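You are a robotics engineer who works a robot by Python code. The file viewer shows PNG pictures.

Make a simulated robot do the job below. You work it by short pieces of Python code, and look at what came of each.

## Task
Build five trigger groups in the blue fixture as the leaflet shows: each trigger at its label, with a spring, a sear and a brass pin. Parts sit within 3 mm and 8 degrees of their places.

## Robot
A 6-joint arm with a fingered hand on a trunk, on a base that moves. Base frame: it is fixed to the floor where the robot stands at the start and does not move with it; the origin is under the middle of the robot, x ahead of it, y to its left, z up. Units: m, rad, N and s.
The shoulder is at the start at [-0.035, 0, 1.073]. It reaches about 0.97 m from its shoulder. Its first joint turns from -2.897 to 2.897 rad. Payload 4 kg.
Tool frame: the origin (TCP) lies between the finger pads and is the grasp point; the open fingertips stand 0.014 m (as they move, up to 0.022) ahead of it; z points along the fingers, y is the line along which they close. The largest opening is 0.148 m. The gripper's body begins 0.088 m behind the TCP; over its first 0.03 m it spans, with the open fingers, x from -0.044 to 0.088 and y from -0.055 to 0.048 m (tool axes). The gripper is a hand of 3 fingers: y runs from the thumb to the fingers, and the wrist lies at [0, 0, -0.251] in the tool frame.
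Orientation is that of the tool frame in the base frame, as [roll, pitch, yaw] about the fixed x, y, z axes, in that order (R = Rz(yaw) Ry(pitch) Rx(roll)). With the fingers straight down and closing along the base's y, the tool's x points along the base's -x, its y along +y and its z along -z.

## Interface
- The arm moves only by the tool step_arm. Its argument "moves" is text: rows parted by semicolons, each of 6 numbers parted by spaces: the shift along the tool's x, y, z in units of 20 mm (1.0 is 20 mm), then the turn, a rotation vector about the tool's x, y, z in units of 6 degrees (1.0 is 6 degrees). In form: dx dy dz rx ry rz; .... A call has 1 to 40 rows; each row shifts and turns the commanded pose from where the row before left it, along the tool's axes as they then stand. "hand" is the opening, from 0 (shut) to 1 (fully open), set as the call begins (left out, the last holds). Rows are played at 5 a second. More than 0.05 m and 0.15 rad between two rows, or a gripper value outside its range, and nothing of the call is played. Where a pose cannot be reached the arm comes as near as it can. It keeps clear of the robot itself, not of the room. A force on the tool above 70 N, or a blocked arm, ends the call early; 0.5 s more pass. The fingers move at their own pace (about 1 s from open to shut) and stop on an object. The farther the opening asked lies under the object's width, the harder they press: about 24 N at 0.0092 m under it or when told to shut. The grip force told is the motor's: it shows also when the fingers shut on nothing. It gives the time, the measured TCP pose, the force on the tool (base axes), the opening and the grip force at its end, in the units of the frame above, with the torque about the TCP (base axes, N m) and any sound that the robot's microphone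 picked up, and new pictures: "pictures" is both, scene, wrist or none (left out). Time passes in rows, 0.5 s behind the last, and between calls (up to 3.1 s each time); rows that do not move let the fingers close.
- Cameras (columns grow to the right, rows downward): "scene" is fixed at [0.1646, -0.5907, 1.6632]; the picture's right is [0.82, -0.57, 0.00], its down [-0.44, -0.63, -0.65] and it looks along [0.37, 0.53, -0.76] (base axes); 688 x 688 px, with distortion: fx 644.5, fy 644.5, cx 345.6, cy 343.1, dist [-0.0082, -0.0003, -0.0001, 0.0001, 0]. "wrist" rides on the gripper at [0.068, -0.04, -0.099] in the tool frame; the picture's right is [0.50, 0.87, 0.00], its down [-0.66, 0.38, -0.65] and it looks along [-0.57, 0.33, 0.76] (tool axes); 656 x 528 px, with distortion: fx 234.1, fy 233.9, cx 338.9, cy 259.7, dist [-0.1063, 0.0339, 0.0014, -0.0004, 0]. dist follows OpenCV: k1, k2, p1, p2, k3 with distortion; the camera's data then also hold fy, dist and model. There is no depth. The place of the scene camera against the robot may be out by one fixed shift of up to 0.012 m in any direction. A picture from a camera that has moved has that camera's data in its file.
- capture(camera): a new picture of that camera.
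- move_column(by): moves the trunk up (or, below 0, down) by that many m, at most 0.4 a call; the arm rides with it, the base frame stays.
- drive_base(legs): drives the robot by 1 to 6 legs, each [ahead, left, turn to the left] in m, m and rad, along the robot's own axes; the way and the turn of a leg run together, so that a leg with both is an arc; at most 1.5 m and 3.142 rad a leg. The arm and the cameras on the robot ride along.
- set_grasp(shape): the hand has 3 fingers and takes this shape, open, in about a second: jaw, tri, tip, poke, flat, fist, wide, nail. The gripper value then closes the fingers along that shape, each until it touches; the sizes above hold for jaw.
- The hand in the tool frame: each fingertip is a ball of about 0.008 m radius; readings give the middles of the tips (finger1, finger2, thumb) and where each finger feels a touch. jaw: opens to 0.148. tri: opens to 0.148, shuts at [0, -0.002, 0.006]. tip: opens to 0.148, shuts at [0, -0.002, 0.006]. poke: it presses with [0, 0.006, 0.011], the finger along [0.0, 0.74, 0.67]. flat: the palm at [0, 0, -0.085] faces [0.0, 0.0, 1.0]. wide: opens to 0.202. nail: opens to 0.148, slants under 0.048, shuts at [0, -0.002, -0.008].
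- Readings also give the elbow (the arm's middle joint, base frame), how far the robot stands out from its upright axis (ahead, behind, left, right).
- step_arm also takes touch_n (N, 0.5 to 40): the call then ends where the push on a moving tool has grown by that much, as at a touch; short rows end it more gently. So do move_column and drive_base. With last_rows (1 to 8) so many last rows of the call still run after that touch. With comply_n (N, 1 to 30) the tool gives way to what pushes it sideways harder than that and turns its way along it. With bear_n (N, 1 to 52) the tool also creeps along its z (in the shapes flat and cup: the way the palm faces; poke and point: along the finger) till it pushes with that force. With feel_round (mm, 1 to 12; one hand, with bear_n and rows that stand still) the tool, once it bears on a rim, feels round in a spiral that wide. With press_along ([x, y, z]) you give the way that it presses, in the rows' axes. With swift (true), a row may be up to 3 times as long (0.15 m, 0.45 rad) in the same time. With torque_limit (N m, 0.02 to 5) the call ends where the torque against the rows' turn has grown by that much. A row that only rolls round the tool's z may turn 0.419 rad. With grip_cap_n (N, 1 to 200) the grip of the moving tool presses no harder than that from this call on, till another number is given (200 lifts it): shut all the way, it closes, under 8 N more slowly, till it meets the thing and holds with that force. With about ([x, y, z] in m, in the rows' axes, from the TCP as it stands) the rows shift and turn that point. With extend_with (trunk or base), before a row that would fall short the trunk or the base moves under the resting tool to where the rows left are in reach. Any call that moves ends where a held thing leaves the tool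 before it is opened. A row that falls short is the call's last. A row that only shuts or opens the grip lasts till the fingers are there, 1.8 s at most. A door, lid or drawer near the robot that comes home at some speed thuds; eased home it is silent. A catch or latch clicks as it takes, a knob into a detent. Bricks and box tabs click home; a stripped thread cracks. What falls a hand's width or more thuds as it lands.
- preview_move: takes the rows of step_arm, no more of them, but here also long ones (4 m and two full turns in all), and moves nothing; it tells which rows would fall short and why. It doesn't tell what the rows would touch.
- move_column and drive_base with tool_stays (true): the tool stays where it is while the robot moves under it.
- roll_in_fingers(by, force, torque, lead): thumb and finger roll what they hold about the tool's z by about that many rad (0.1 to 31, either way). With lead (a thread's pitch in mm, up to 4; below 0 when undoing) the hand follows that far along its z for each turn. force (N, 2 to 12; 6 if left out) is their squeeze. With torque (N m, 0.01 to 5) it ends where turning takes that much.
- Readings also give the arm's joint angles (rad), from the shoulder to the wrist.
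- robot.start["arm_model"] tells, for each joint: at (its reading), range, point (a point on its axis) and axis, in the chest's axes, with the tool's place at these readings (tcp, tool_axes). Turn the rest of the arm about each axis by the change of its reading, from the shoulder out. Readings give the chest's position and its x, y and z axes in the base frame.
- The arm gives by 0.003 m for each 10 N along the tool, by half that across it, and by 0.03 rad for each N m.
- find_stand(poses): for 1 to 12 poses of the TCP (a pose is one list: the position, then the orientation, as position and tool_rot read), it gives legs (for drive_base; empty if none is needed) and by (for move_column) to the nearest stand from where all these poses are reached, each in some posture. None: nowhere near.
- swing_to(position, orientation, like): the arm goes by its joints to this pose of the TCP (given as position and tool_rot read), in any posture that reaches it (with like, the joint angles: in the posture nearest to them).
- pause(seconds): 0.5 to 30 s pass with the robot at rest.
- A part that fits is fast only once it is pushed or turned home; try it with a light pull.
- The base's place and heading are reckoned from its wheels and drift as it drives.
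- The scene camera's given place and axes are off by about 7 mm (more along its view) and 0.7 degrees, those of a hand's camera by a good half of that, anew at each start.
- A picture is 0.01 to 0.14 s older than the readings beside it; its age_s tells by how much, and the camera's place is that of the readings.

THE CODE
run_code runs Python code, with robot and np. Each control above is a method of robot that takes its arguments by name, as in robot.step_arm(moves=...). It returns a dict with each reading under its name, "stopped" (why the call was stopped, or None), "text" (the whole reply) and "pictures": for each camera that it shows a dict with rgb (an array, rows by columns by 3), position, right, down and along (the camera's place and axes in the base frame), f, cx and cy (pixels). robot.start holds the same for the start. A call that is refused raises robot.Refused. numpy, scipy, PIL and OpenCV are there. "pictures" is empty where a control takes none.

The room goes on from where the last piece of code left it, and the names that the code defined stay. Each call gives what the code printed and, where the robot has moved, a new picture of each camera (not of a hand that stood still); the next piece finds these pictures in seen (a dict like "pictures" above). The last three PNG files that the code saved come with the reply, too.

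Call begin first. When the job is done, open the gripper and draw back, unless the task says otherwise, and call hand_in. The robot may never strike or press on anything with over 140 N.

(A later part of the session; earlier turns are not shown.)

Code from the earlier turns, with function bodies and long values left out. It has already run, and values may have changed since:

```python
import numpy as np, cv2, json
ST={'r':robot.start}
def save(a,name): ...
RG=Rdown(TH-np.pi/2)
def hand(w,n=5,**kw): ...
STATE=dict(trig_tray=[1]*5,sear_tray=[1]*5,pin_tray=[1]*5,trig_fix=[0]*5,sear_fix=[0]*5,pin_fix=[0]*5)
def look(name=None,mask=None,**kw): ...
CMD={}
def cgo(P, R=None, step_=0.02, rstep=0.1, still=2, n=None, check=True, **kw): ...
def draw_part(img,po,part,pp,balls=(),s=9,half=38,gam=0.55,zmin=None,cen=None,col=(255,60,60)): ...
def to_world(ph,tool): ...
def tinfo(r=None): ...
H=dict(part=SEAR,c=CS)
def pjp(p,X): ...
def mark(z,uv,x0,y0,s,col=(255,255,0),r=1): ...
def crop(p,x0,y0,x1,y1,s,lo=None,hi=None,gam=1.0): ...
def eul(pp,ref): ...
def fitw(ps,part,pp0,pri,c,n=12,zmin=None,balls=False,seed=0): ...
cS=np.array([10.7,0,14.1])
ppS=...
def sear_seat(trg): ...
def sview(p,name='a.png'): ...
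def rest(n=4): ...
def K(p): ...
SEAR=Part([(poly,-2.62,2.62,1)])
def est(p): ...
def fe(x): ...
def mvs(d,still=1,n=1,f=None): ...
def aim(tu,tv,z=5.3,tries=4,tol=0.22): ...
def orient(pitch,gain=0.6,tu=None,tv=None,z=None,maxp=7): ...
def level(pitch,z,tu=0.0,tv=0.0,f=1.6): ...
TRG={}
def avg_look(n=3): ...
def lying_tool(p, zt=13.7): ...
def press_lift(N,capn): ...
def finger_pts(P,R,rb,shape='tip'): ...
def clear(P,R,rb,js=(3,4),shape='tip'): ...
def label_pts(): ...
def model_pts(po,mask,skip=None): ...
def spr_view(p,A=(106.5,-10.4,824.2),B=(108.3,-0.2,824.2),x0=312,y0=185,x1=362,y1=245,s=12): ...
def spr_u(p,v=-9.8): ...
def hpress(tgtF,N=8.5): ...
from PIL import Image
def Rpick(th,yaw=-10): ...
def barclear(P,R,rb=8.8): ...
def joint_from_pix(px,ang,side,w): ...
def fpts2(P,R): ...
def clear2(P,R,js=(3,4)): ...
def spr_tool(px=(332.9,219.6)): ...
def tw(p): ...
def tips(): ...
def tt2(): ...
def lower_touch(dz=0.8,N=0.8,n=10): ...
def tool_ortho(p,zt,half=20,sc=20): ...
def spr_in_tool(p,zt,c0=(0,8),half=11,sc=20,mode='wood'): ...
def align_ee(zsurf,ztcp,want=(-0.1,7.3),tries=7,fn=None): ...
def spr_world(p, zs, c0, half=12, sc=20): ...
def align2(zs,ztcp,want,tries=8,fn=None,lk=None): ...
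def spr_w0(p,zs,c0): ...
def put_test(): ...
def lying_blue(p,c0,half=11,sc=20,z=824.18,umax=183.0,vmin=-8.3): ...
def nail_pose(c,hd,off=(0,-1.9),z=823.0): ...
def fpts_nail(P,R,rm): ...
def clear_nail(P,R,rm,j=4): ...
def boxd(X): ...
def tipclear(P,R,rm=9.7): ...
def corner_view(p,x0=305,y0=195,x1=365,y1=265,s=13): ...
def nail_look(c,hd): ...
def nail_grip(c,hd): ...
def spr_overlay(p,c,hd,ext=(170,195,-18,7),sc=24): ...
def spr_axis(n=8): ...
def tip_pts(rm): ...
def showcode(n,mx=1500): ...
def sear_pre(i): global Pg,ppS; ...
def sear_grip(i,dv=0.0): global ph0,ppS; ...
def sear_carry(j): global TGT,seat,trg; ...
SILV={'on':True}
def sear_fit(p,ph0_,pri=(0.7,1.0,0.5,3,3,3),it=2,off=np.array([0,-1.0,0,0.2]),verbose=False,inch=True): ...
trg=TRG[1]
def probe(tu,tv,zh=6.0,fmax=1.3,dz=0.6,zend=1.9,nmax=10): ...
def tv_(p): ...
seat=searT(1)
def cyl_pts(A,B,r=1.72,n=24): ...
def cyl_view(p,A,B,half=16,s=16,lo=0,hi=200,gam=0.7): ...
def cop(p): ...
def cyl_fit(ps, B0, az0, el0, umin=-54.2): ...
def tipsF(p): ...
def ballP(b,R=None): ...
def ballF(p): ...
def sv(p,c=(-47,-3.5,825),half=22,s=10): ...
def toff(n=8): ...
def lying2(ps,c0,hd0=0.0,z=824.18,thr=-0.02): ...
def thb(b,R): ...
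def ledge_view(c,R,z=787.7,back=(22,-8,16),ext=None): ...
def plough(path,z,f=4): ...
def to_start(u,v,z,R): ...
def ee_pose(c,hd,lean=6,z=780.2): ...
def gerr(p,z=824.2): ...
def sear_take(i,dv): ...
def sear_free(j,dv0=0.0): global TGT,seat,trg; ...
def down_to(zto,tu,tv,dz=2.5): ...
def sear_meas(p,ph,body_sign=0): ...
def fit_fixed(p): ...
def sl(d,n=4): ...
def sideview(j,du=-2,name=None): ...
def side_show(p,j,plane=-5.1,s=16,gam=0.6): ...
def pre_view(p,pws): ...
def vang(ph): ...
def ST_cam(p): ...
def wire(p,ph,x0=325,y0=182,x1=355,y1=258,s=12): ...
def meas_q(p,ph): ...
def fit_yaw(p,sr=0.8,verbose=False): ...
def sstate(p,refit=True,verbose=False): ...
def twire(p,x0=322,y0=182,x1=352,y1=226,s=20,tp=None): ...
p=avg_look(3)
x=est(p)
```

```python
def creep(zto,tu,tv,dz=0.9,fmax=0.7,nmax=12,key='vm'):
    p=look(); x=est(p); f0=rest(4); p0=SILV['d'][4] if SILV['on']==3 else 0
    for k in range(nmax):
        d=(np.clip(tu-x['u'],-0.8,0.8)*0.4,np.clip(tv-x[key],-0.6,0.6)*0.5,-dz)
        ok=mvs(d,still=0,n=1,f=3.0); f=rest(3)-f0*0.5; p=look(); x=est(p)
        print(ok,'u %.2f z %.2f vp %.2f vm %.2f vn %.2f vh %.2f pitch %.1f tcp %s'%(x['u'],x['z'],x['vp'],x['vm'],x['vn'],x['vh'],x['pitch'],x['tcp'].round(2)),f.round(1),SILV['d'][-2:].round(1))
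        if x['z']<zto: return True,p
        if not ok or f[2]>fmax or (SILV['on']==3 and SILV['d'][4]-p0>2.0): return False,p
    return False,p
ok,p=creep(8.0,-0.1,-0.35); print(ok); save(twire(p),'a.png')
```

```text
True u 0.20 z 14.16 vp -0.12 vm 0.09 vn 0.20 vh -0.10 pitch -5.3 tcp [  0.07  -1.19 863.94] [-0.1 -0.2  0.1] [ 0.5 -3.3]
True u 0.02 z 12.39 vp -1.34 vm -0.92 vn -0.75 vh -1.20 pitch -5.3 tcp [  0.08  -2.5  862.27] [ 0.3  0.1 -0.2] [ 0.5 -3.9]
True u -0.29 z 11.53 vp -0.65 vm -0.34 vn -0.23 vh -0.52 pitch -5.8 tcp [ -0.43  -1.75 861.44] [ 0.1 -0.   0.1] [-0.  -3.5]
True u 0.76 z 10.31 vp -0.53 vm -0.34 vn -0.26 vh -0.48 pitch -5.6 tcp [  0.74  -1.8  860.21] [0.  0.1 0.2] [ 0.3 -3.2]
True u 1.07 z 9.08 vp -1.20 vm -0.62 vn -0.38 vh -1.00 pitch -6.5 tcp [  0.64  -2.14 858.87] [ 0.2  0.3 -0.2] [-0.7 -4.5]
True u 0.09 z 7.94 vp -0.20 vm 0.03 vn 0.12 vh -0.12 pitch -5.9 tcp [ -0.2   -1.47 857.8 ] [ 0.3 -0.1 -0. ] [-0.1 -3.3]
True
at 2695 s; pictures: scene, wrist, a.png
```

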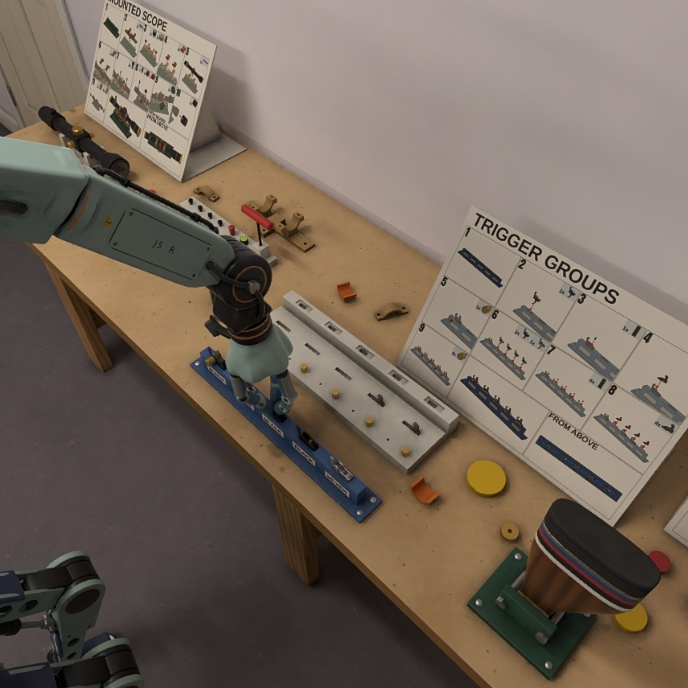

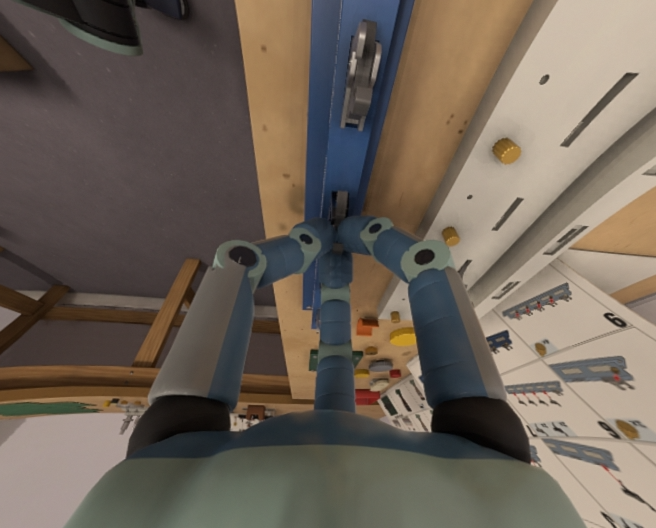

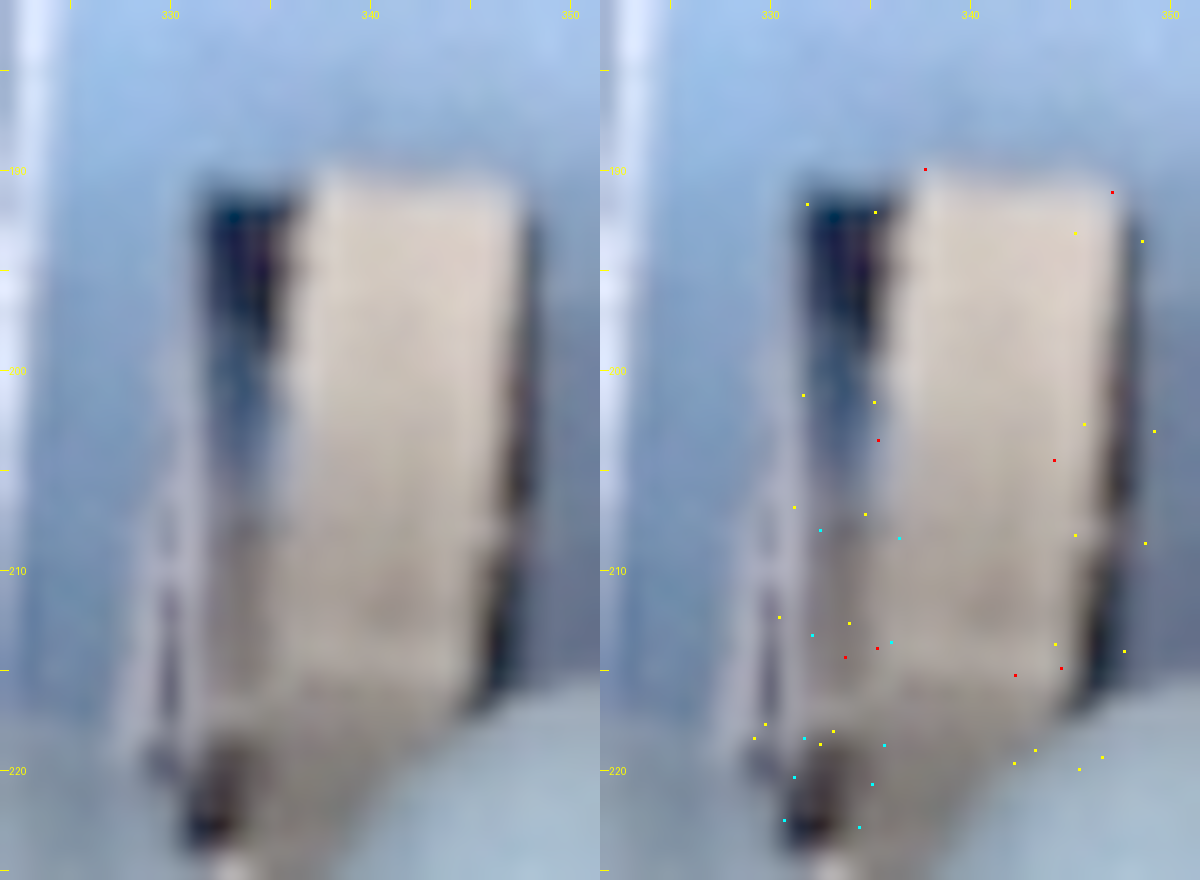

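```python
ims=[]
for k in range(3):
    p,x=orient(13,gain=0.3,tu=0,tv=-0.15,z=6.8); print(SILV['d'].round(2)); ims.append(sview(p)[:,414:])
save(np.hstack(ims),'a.png')
```

```text
orient u -1.03 v -0.34 z 6.86 | vp -0.64 head -0.55 mid 0.06 nose 0.40 pitch 1.4 tcp [  1.47  -1.63 857.23] [-2.3  1.4  0.2] [-1.33 -0.55]
[ 0.25 -0.38  0.02  0.34  0.1  -5.33]
orient u -0.32 v 0.17 z 7.06 | vp 0.18 head 0.11 mid 0.22 nose 0.27 pitch 8.2 tcp [  4.96  -1.14 857.66] [-0.2  8.2  0.2] [ 0.22 -0.87]
[ 0.21 -0.14 -0.03  0.36 -0.29 -4.1 ]
orient u 1.28 v -1.32 z 7.42 | vp -1.57 head -1.39 mid -1.08 nose -0.89 pitch 12.5 tcp [  8.35  -2.51 857.98] [-1.5 12.5 -0.5] [-0.65 -1.5 ]
[ 0.12 -0.31 -0.06  0.28 -0.1  -5.33]
at 2699 s; pictures: scene, wrist, a.png
```

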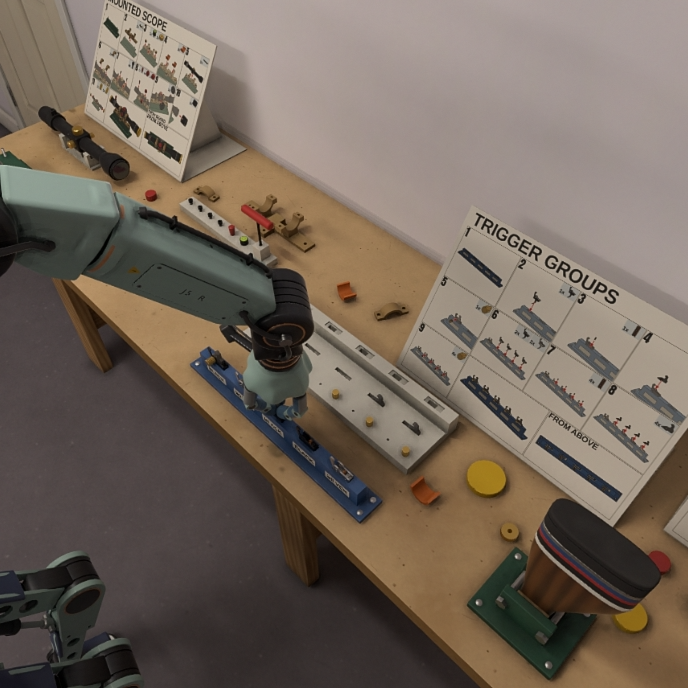

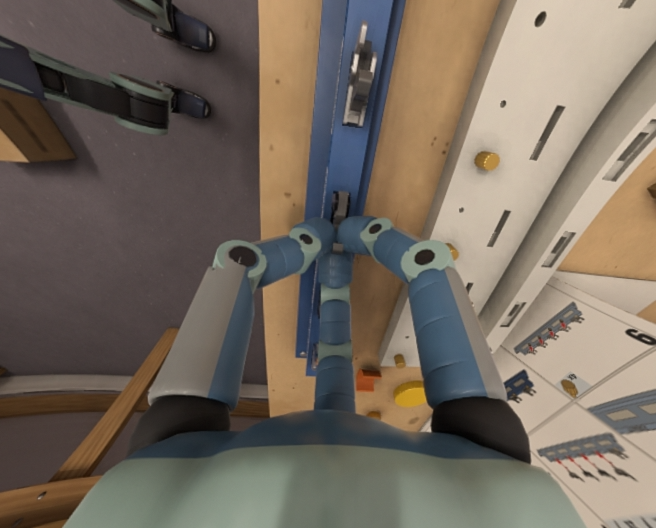

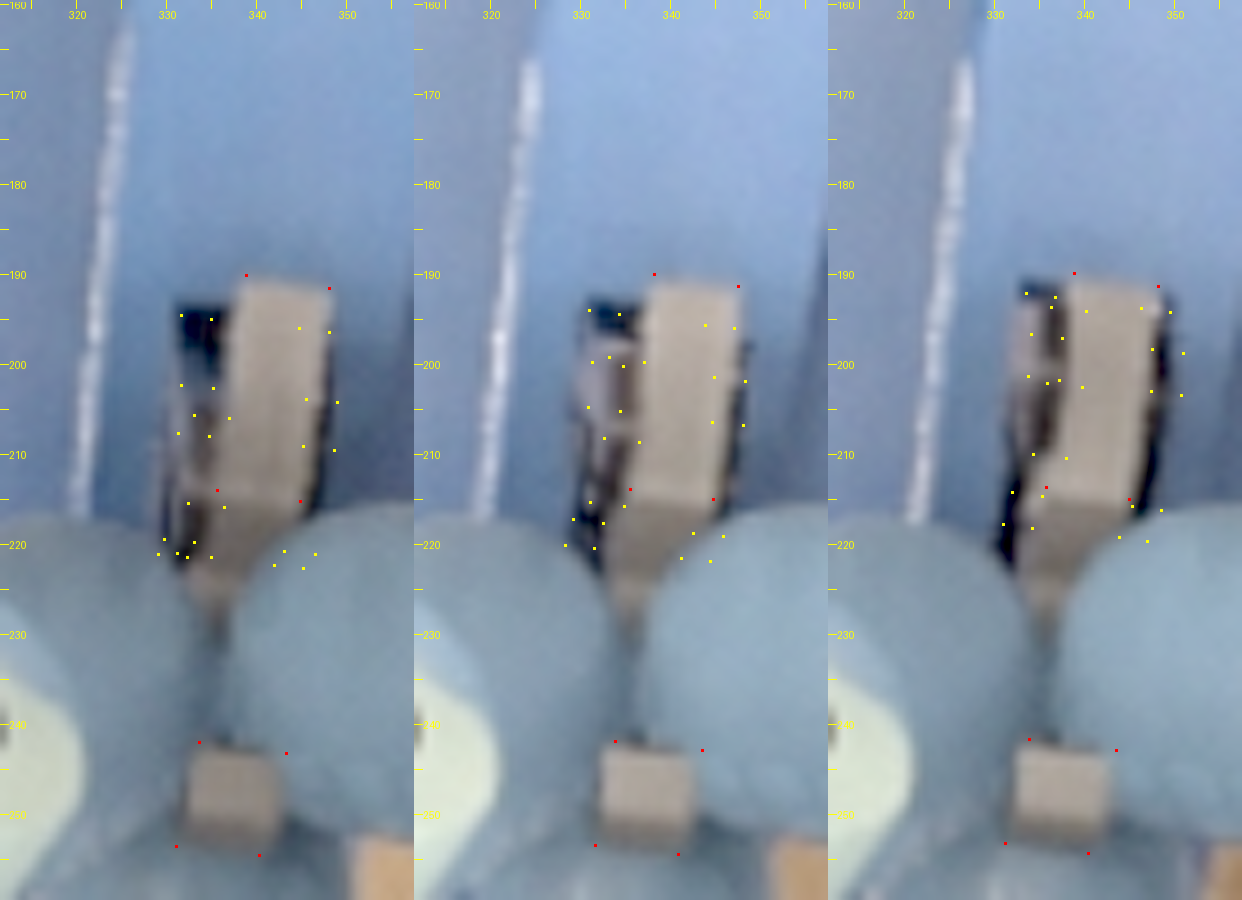

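```python
x=aim(-0.1,0.1,z=6.0,tries=4,tol=0.25); print(fe(x),SILV['d'].round(2))
ok,p=creep(2.5,-0.1,0.05,dz=0.6,key='vp'); print(ok); save(twire(p),'a.png')
```

```text
u 0.27 v 0.64 z 6.01 | vp 0.53 head 0.63 mid 0.71 nose 0.76 pitch 13.0 tcp [  7.44  -0.52 856.57] [ 0.15 -0.25 -0.06  0.35  0.38 -4.36]
True u -0.57 z 5.99 vp -0.10 vm 0.03 vn 0.09 vh -0.06 pitch 13.0 tcp [  6.57  -1.23 856.52] [-0.4  0.3 -0.1] [ 0.4 -4.2]
True u -0.53 z 5.08 vp -0.00 vm 0.08 vn 0.10 vh 0.06 pitch 13.0 tcp [  6.64  -1.17 855.63] [-0.1  0.2 -0.1] [ 0.4 -4.1]
True u -0.49 z 5.10 vp -0.18 vm 0.03 vn 0.11 vh -0.08 pitch 12.9 tcp [  6.65  -1.19 855.62] [-0.3  0.1  0.1] [ 0.3 -4.5]
True u -0.59 z 3.77 vp -0.11 vm 0.05 vn 0.11 vh -0.05 pitch 12.9 tcp [  6.54  -1.22 854.31] [-0.2  0.3  0. ] [ 0.3 -4.3]
True u 0.03 z 2.74 vp -1.02 vm -1.03 vn -1.06 vh -0.96 pitch 12.0 tcp [  7.19  -1.91 853.26] [-0.2 -0.1 -0.3] [-0.5 -3.7]
True u 0.54 z 2.27 vp 0.62 vm 0.31 vn 0.16 vh 0.56 pitch 11.9 tcp [  7.5   -0.5  852.83] [-0.  -0.3  0.7] [-0.7 -2.8]
True
at 2711 s; pictures: scene, wrist, a.png
```

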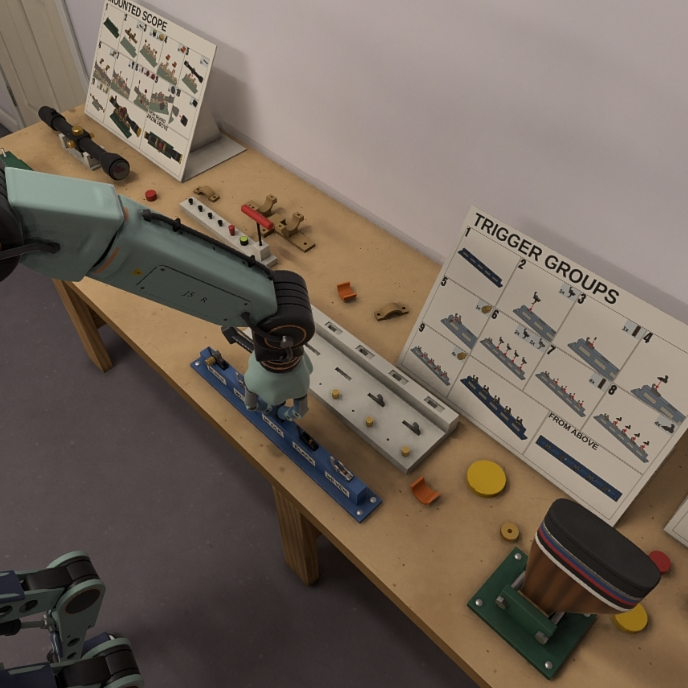

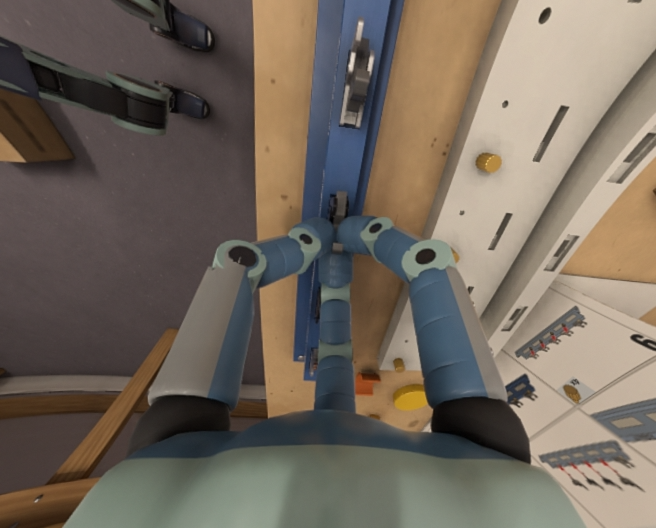

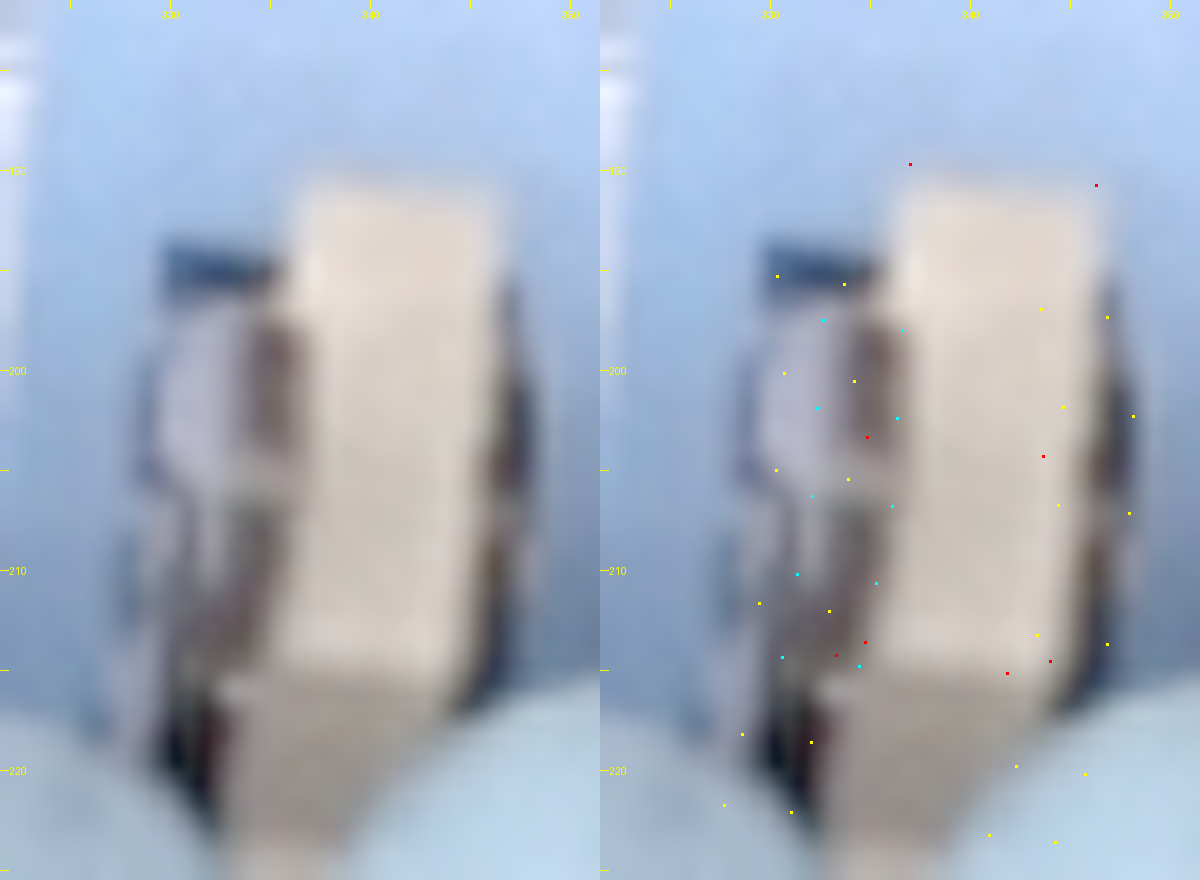

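```python
ims=[]
for pit,z in [(8.5,2.0),(4.5,1.5),(1,1.0)]:
    ok,p,x=level(pit,z,tu=0.1); ims.append(sview(p)[:,414:]); print(SILV['d'].round(2))
    if not ok: break
save(np.hstack(ims),'a.png')
```

```text
level free u -0.11 v 0.37 z 2.26 | vp 0.30 head 0.36 mid 0.41 nose 0.44 pitch 9.6 tcp [  5.82  -0.75 852.86] [-0.31 -0.21  0.02]
[ 0.07 -0.27 -0.06  0.33  0.16 -4.16]
level free u 0.14 v 0.54 z 1.40 | vp 0.49 head 0.49 mid 0.61 nose 0.68 pitch 4.8 tcp [  4.09  -0.64 851.93] [ 0.07  0.05 -0.18]
[ 0.11 -0.26 -0.03  0.4   0.34 -4.29]
level free u 0.56 v -0.20 z 0.91 | vp -0.22 head -0.34 mid -0.05 nose 0.10 pitch -0.3 tcp [  2.94  -1.48 851.3 ] [-0.05 -0.24 -0.04]
[-0.22 -0.2  -0.1   0.63 -0.55 -4.53]
at 2717 s; pictures: scene, wrist, a.png
```

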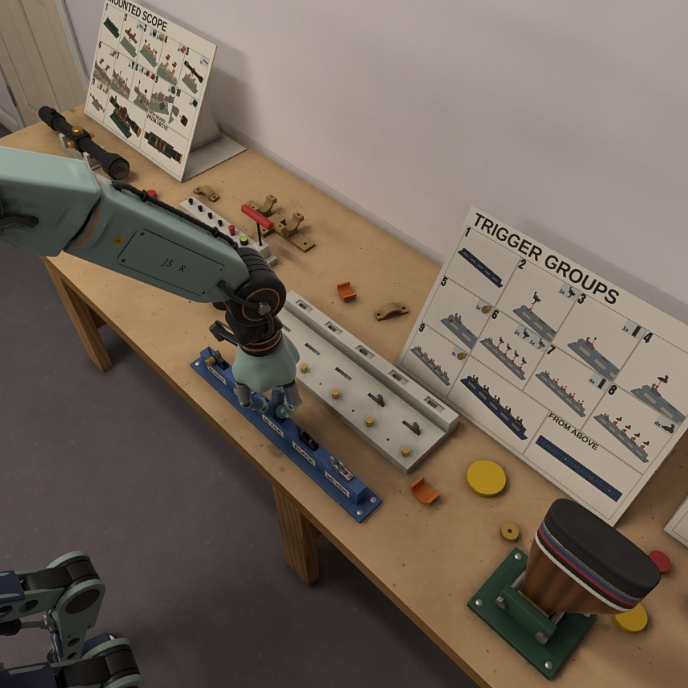

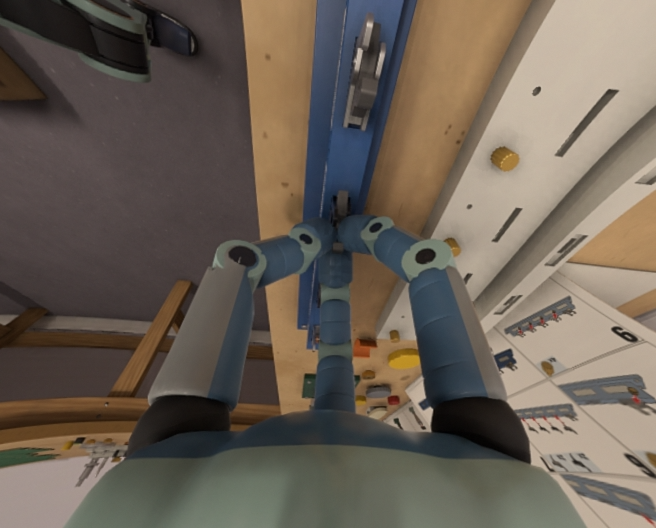

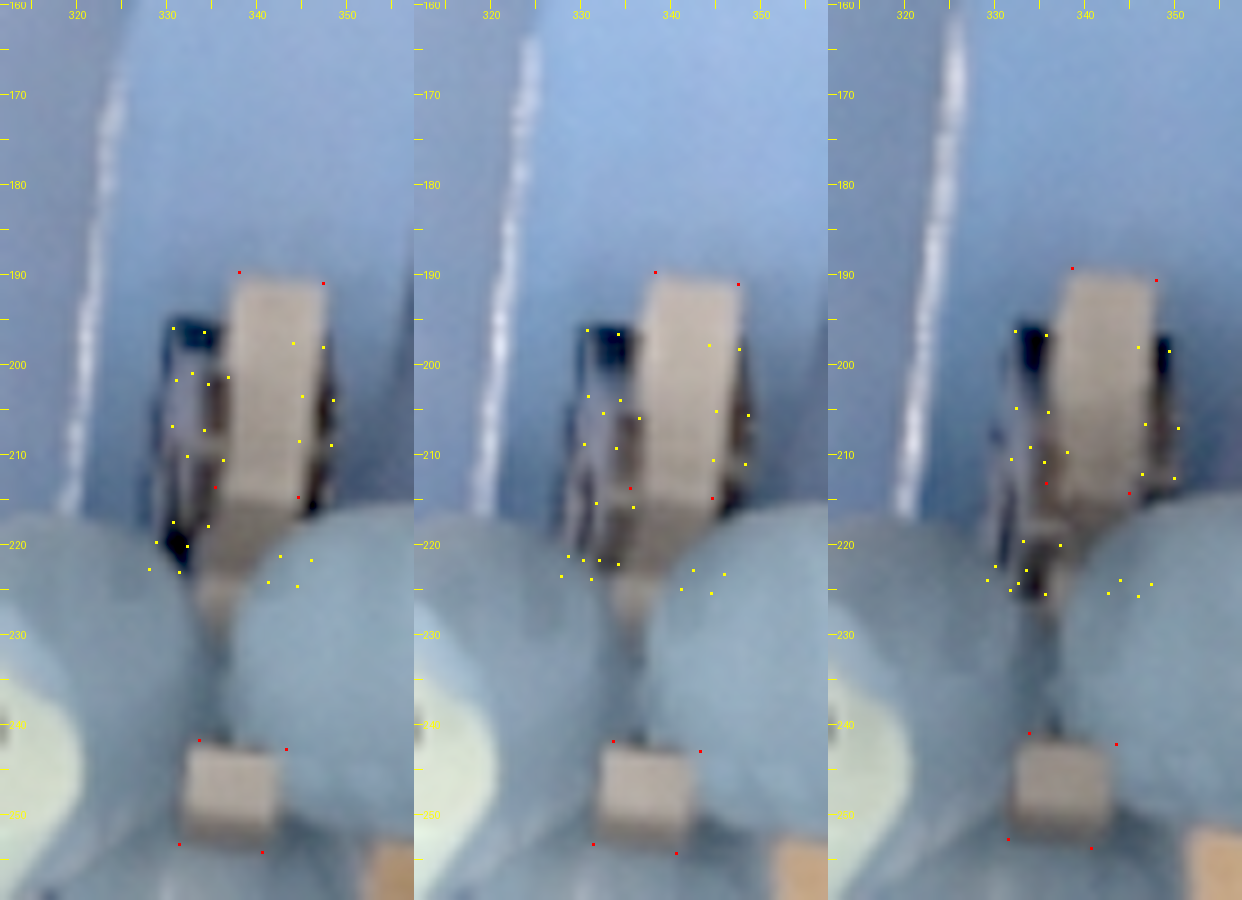

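```python
def sear_finish():
    x=est(look()); ims=[]
    for k in range(4):
        p,x,f=sl((np.clip(-x['u'],-.6,.6)*0.5,np.clip(-x['v'],-.5,.5)*0.4,-0.45))
        if f[2]>0.7 or x['z']<-0.1: break
    ims.append(sview(p)[:,414:])
    if x['z']>0.7: print('NOT DOWN'); save(ims[0],'a.png'); return
    if f[2]>1.2: p,x,f=sl((0,0,0.25))
    hand(0.07,3); print(tinfo(),ST['r']['stopped'])
    hand(0.11,2); print(tinfo(),ST['r']['stopped'])
    p=look(); ims.append(crop(p,312,160,358,260,9,lo=5,hi=150,gam=0.55))
    ok=mvs((0,0,12),still=1,n=6,f=2.0); print(ok); p=look(); ims.append(crop(p,312,160,358,260,9,lo=5,hi=150,gam=0.55))
    save(np.hstack(ims),'a.png')
sear_finish()
```

```text
(np.float64(-0.2307184684320882), np.float64(0.03300314784610124), -0.45) True u -0.67 v 0.06 z 0.78 pitch 0.1 tcp [  1.69  -1.41 851.2 ] [ 0.01 -0.19 -0.07] [-1.11  0.33]
(np.float64(0.3), np.float64(-0.02344220524291396), -0.45) True u -0.54 v -0.06 z 0.38 pitch 0.2 tcp [  1.69  -1.34 850.74] [-0.18  0.56  1.8 ] [-2.02  0.32]
(0, 0, 0.25) True u -0.58 v -0.21 z 0.50 pitch 0.0 tcp [  1.74  -1.37 850.88] [ 0.22 -0.44  0.37] [-1.44  0.22]
t 2724.3 r [13.2 13.3 12.8] w 9.3 gf 0.0 touch None None
t 2725.2 r [16.3 15.4 15.8] w 15.4 gf 0.1 touch None None
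True
at 2727 s; pictures: scene, wrist, a.png
```

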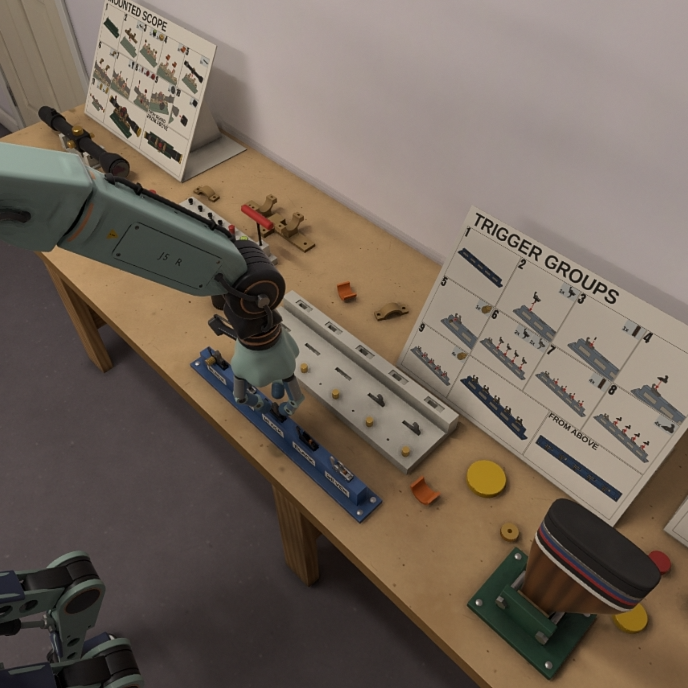

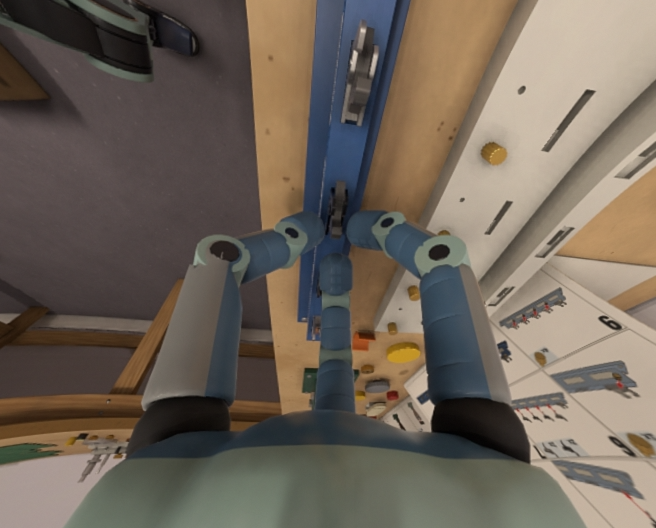

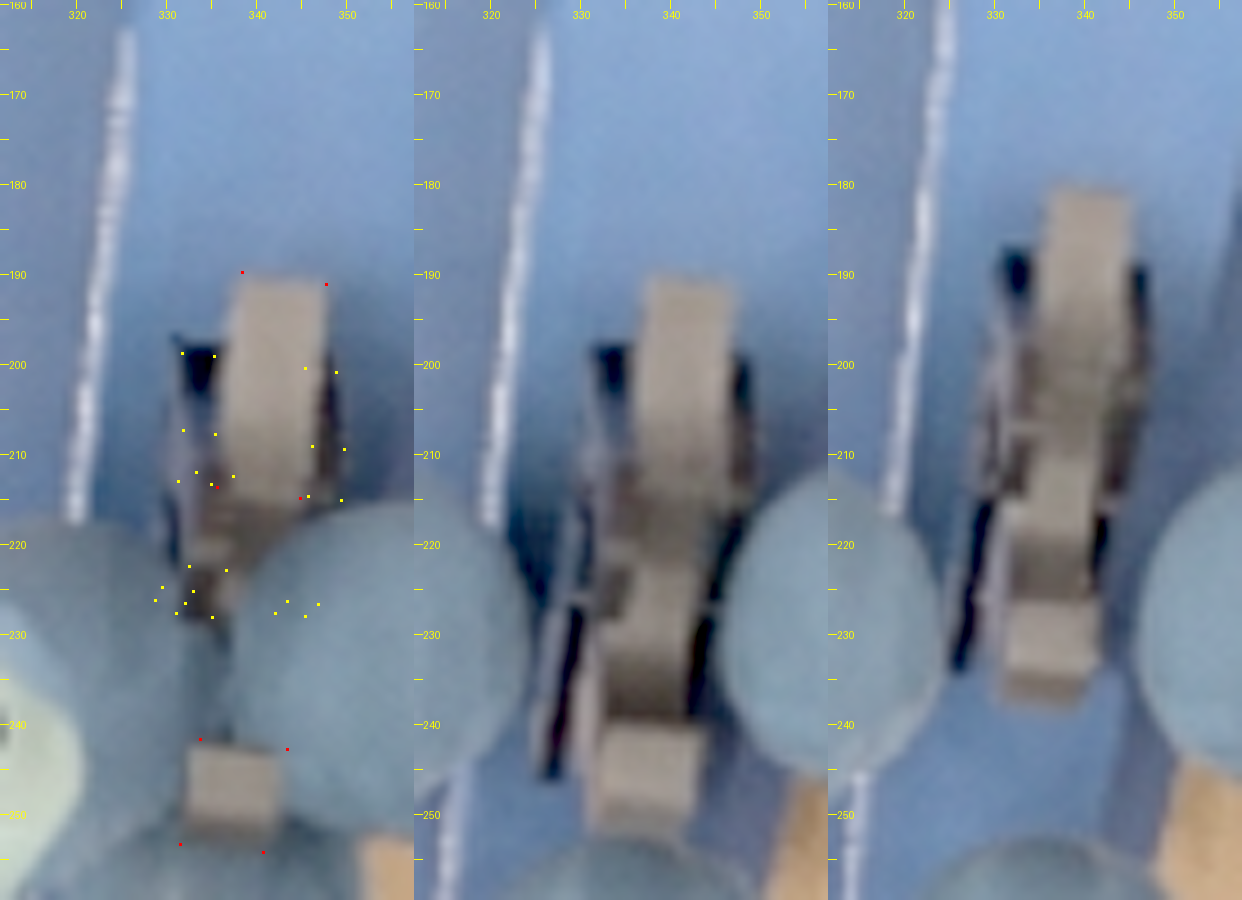

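```python
def sear_check(j):
    mvs((0,0,24),still=0,n=4)
    p=sideview(j,name='side%ds'%j); st=sear_seat(TRG[j])
    pp,inf=fitw([p],SEAR,st,(0.8,0.4,0.8,1,4,1),np.zeros(3),n=8)
    print((st[0].T@(pp[1]-st[1])*1000).round(2),eul(pp,st).round(1),inf['sc'])
    a=side_show(p,j,gam=0.5); b=draw_part(p['rgb'],p['pose'],SEAR,pp,s=9,half=40); STATE['sear_fix'][j]=1
    save(np.hstack([a,b[:a.shape[0]]]),'b.png')
sear_check(2)
SILV['on']=False
cgo(np.r_[CMD['P'][:2],0.889],RG,still=0)
p,pw=sear_pre(3)
print((ppS[0].T@(pw[1]+pw[0]@cS/1000-ppS[1]-ppS[0]@cS/1000)*1000).round(2),eul(pw,ppS).round(1))
save(pre_view(p,[ppS,pw]),'a.png')
```

```text
[ 0.48  0.03 -0.93] [-1.  -3.2  0.4] 121.3
[ 0.03 -0.28 -0.49] [ 83.29  60.01 815.34] {'n': 377, 'inl': 0.84, 'd': [-0.6, 0.8, 0.8, 0.1, -0.1, -0.3], 'sd': [0.1, 0.16, 0.12]} t 2739.5 r [14.9 15.2 15.8] w 14.5 gf 0.0 touch None
res [-0.   -0.39  0.07  0.04  0.    0.08 -0.    0.07 -0.    0.02  0.01  0.24 -0.11 -0.02] [-0.61  0.92  0.1   0.04] [0.92 0.2 ]
fit d [-0.19 -0.02 -0.14 -1.   -5.09 -0.39]
[-0.19 -0.02 -0.14] [-0.3 -5.1 -1. ]
at 2740 s; pictures: scene, wrist, b.png, a.png
```

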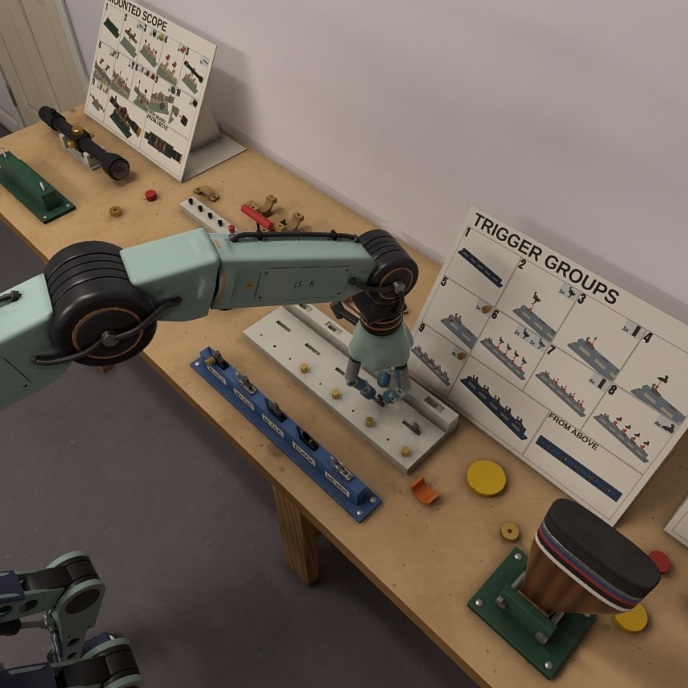

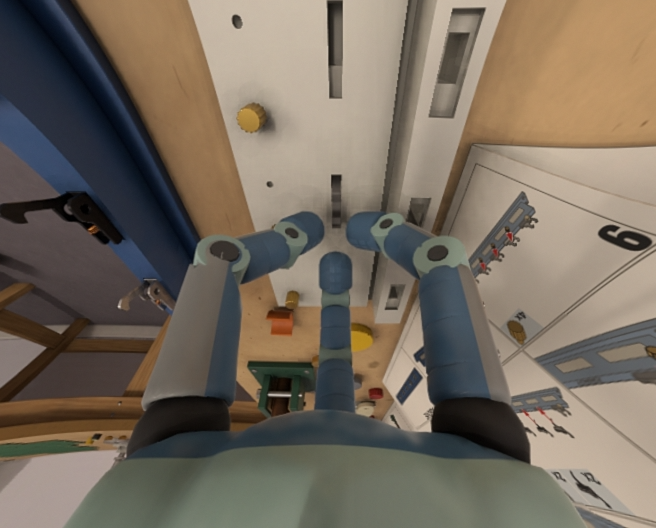

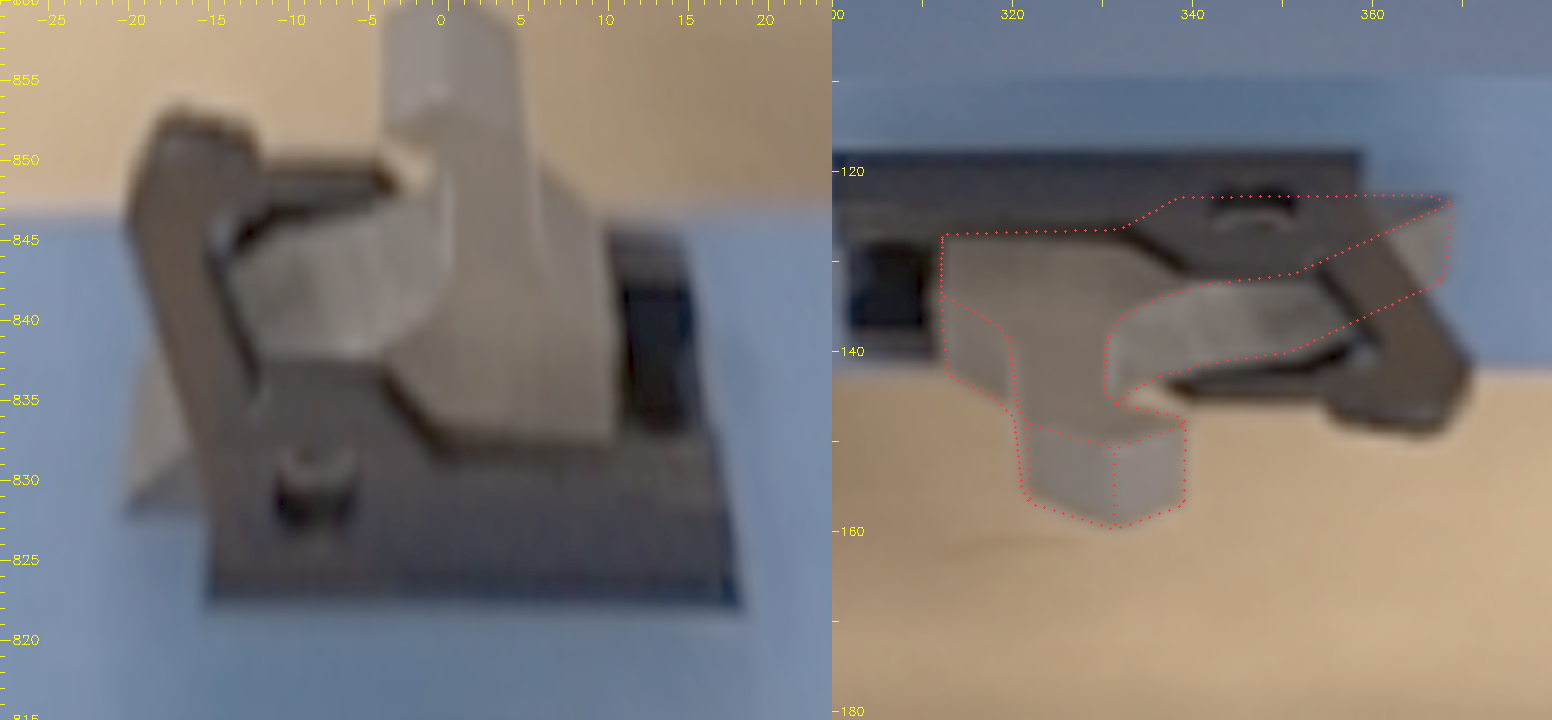

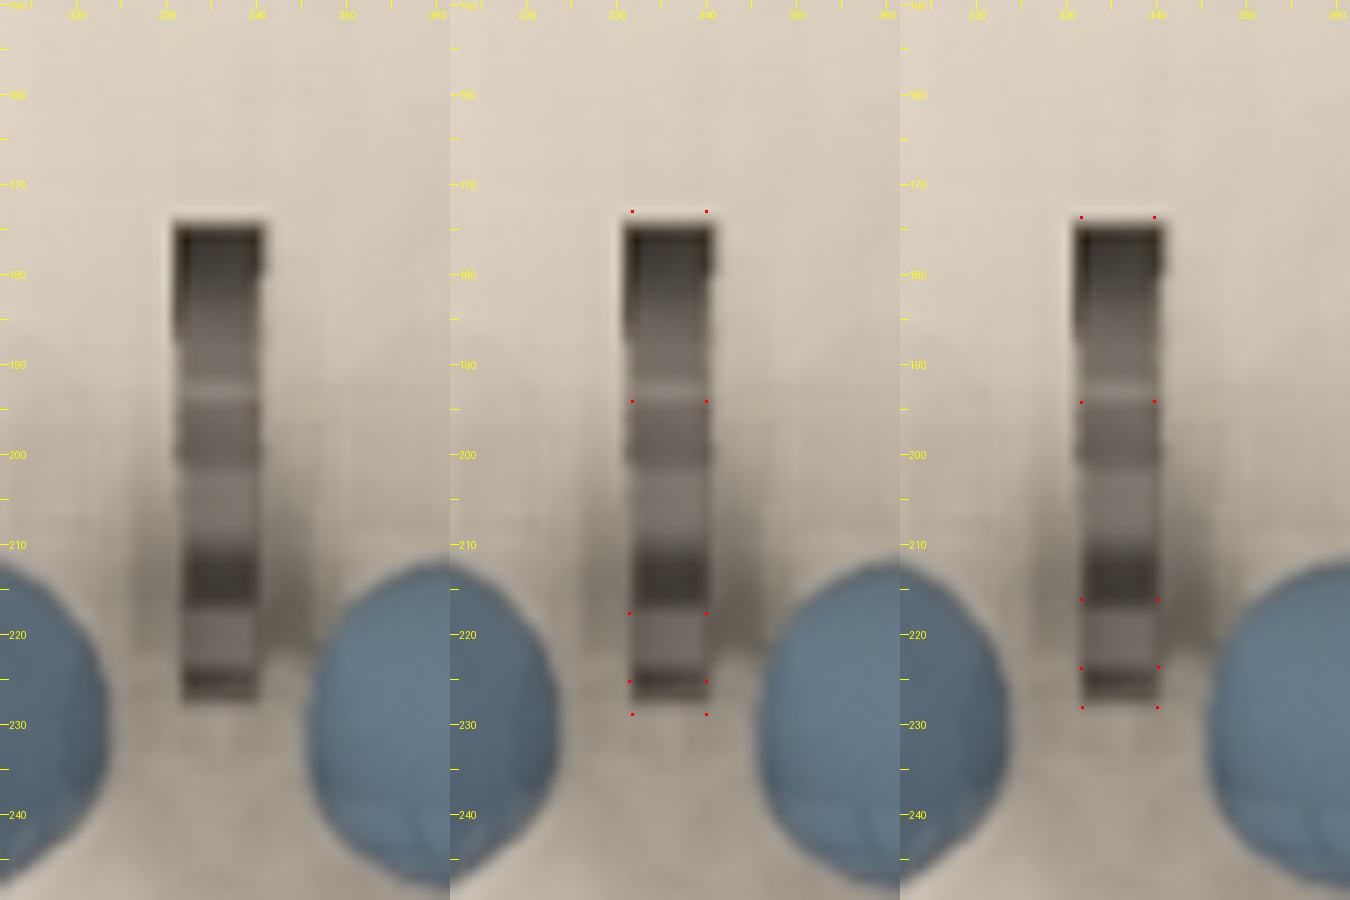

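```python
p=sear_take(3,0.1)
Image.open('a.png').save('b.png')
p=sear_free(3,0.3)
```

```text
e [ 0.33  0.22 -0.23] [0.  2.1 4.1] 0.81 [0.17, 0.18, 0.14]
t 2742.1 r [14.9 15.2 15.8] w 14.5 gf 0.2 touch None [ 0.33 -0.04  0.33]
t 2744.8 r [10.   8.9  8.5] w 2.7 gf 4.1 touch [[3.2, 1.6, 5.4], [-2.8, 1.1, 6.4], [0.2, -3.4, 6.2]]
t 2745.5 r [10.   8.9  8.5] w 2.7 gf 3.9 touch [[3.3, 2.2, 4.9], [-2.6, 2.3, 6.4], [-0.6, -2.4, 5.5]] [ 83.12  60.21 815.06] [-0.14 -0.5   0.01]
lift True t 2747.8 r [10.   8.9  8.5] w 2.7 gf 4.0 touch [[3.5, 3.3, 6.2], [-2.7, 1.2, 5.8], [1.6, -2.6, 6.4]]
res [-0.03  0.24  0.09 -0.21  0.   -0.09  0.    0.15 -0.    0.07  0.06 -0.12 -0.08  0.08] [-0.36  0.23 -0.01 -0.02] [1.   0.57]
d [ 0.7   0.95  0.11 -1.82 -1.7  -0.96]
t 2753.1 r [10.   9.9  7.7] w 2.3 gf 4.1 touch [[3.1, 2.7, 6.1], [-3.1, 3.6, 7.2], [1.0, -1.9, 6.1]]
res [-0.2   0.2  -0.13  0.12 -0.22  0.19  0.49 -0.41  0.48 -0.52  0.09 -0.06 -0.1   0.05] [-0.06 -0.1   0.01  0.03] [0.64 0.53]
[ 0.88  1.    0.15  0.66 -1.81 -0.74] [-0.6 -7.6  0.7]
res [-0.21  0.2  -0.13  0.12 -0.21  0.2   0.5  -0.4   0.51 -0.5   0.09 -0.06 -0.08  0.06] [-0.06 -0.1   0.01  0.03] [0.64 0.52]
[ 0.88  0.03  0.15  0.82 -1.82 -0.54] [-0.4 -7.6  0.8]
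at 2753 s; pictures: scene, wrist, b.png, a.png
```

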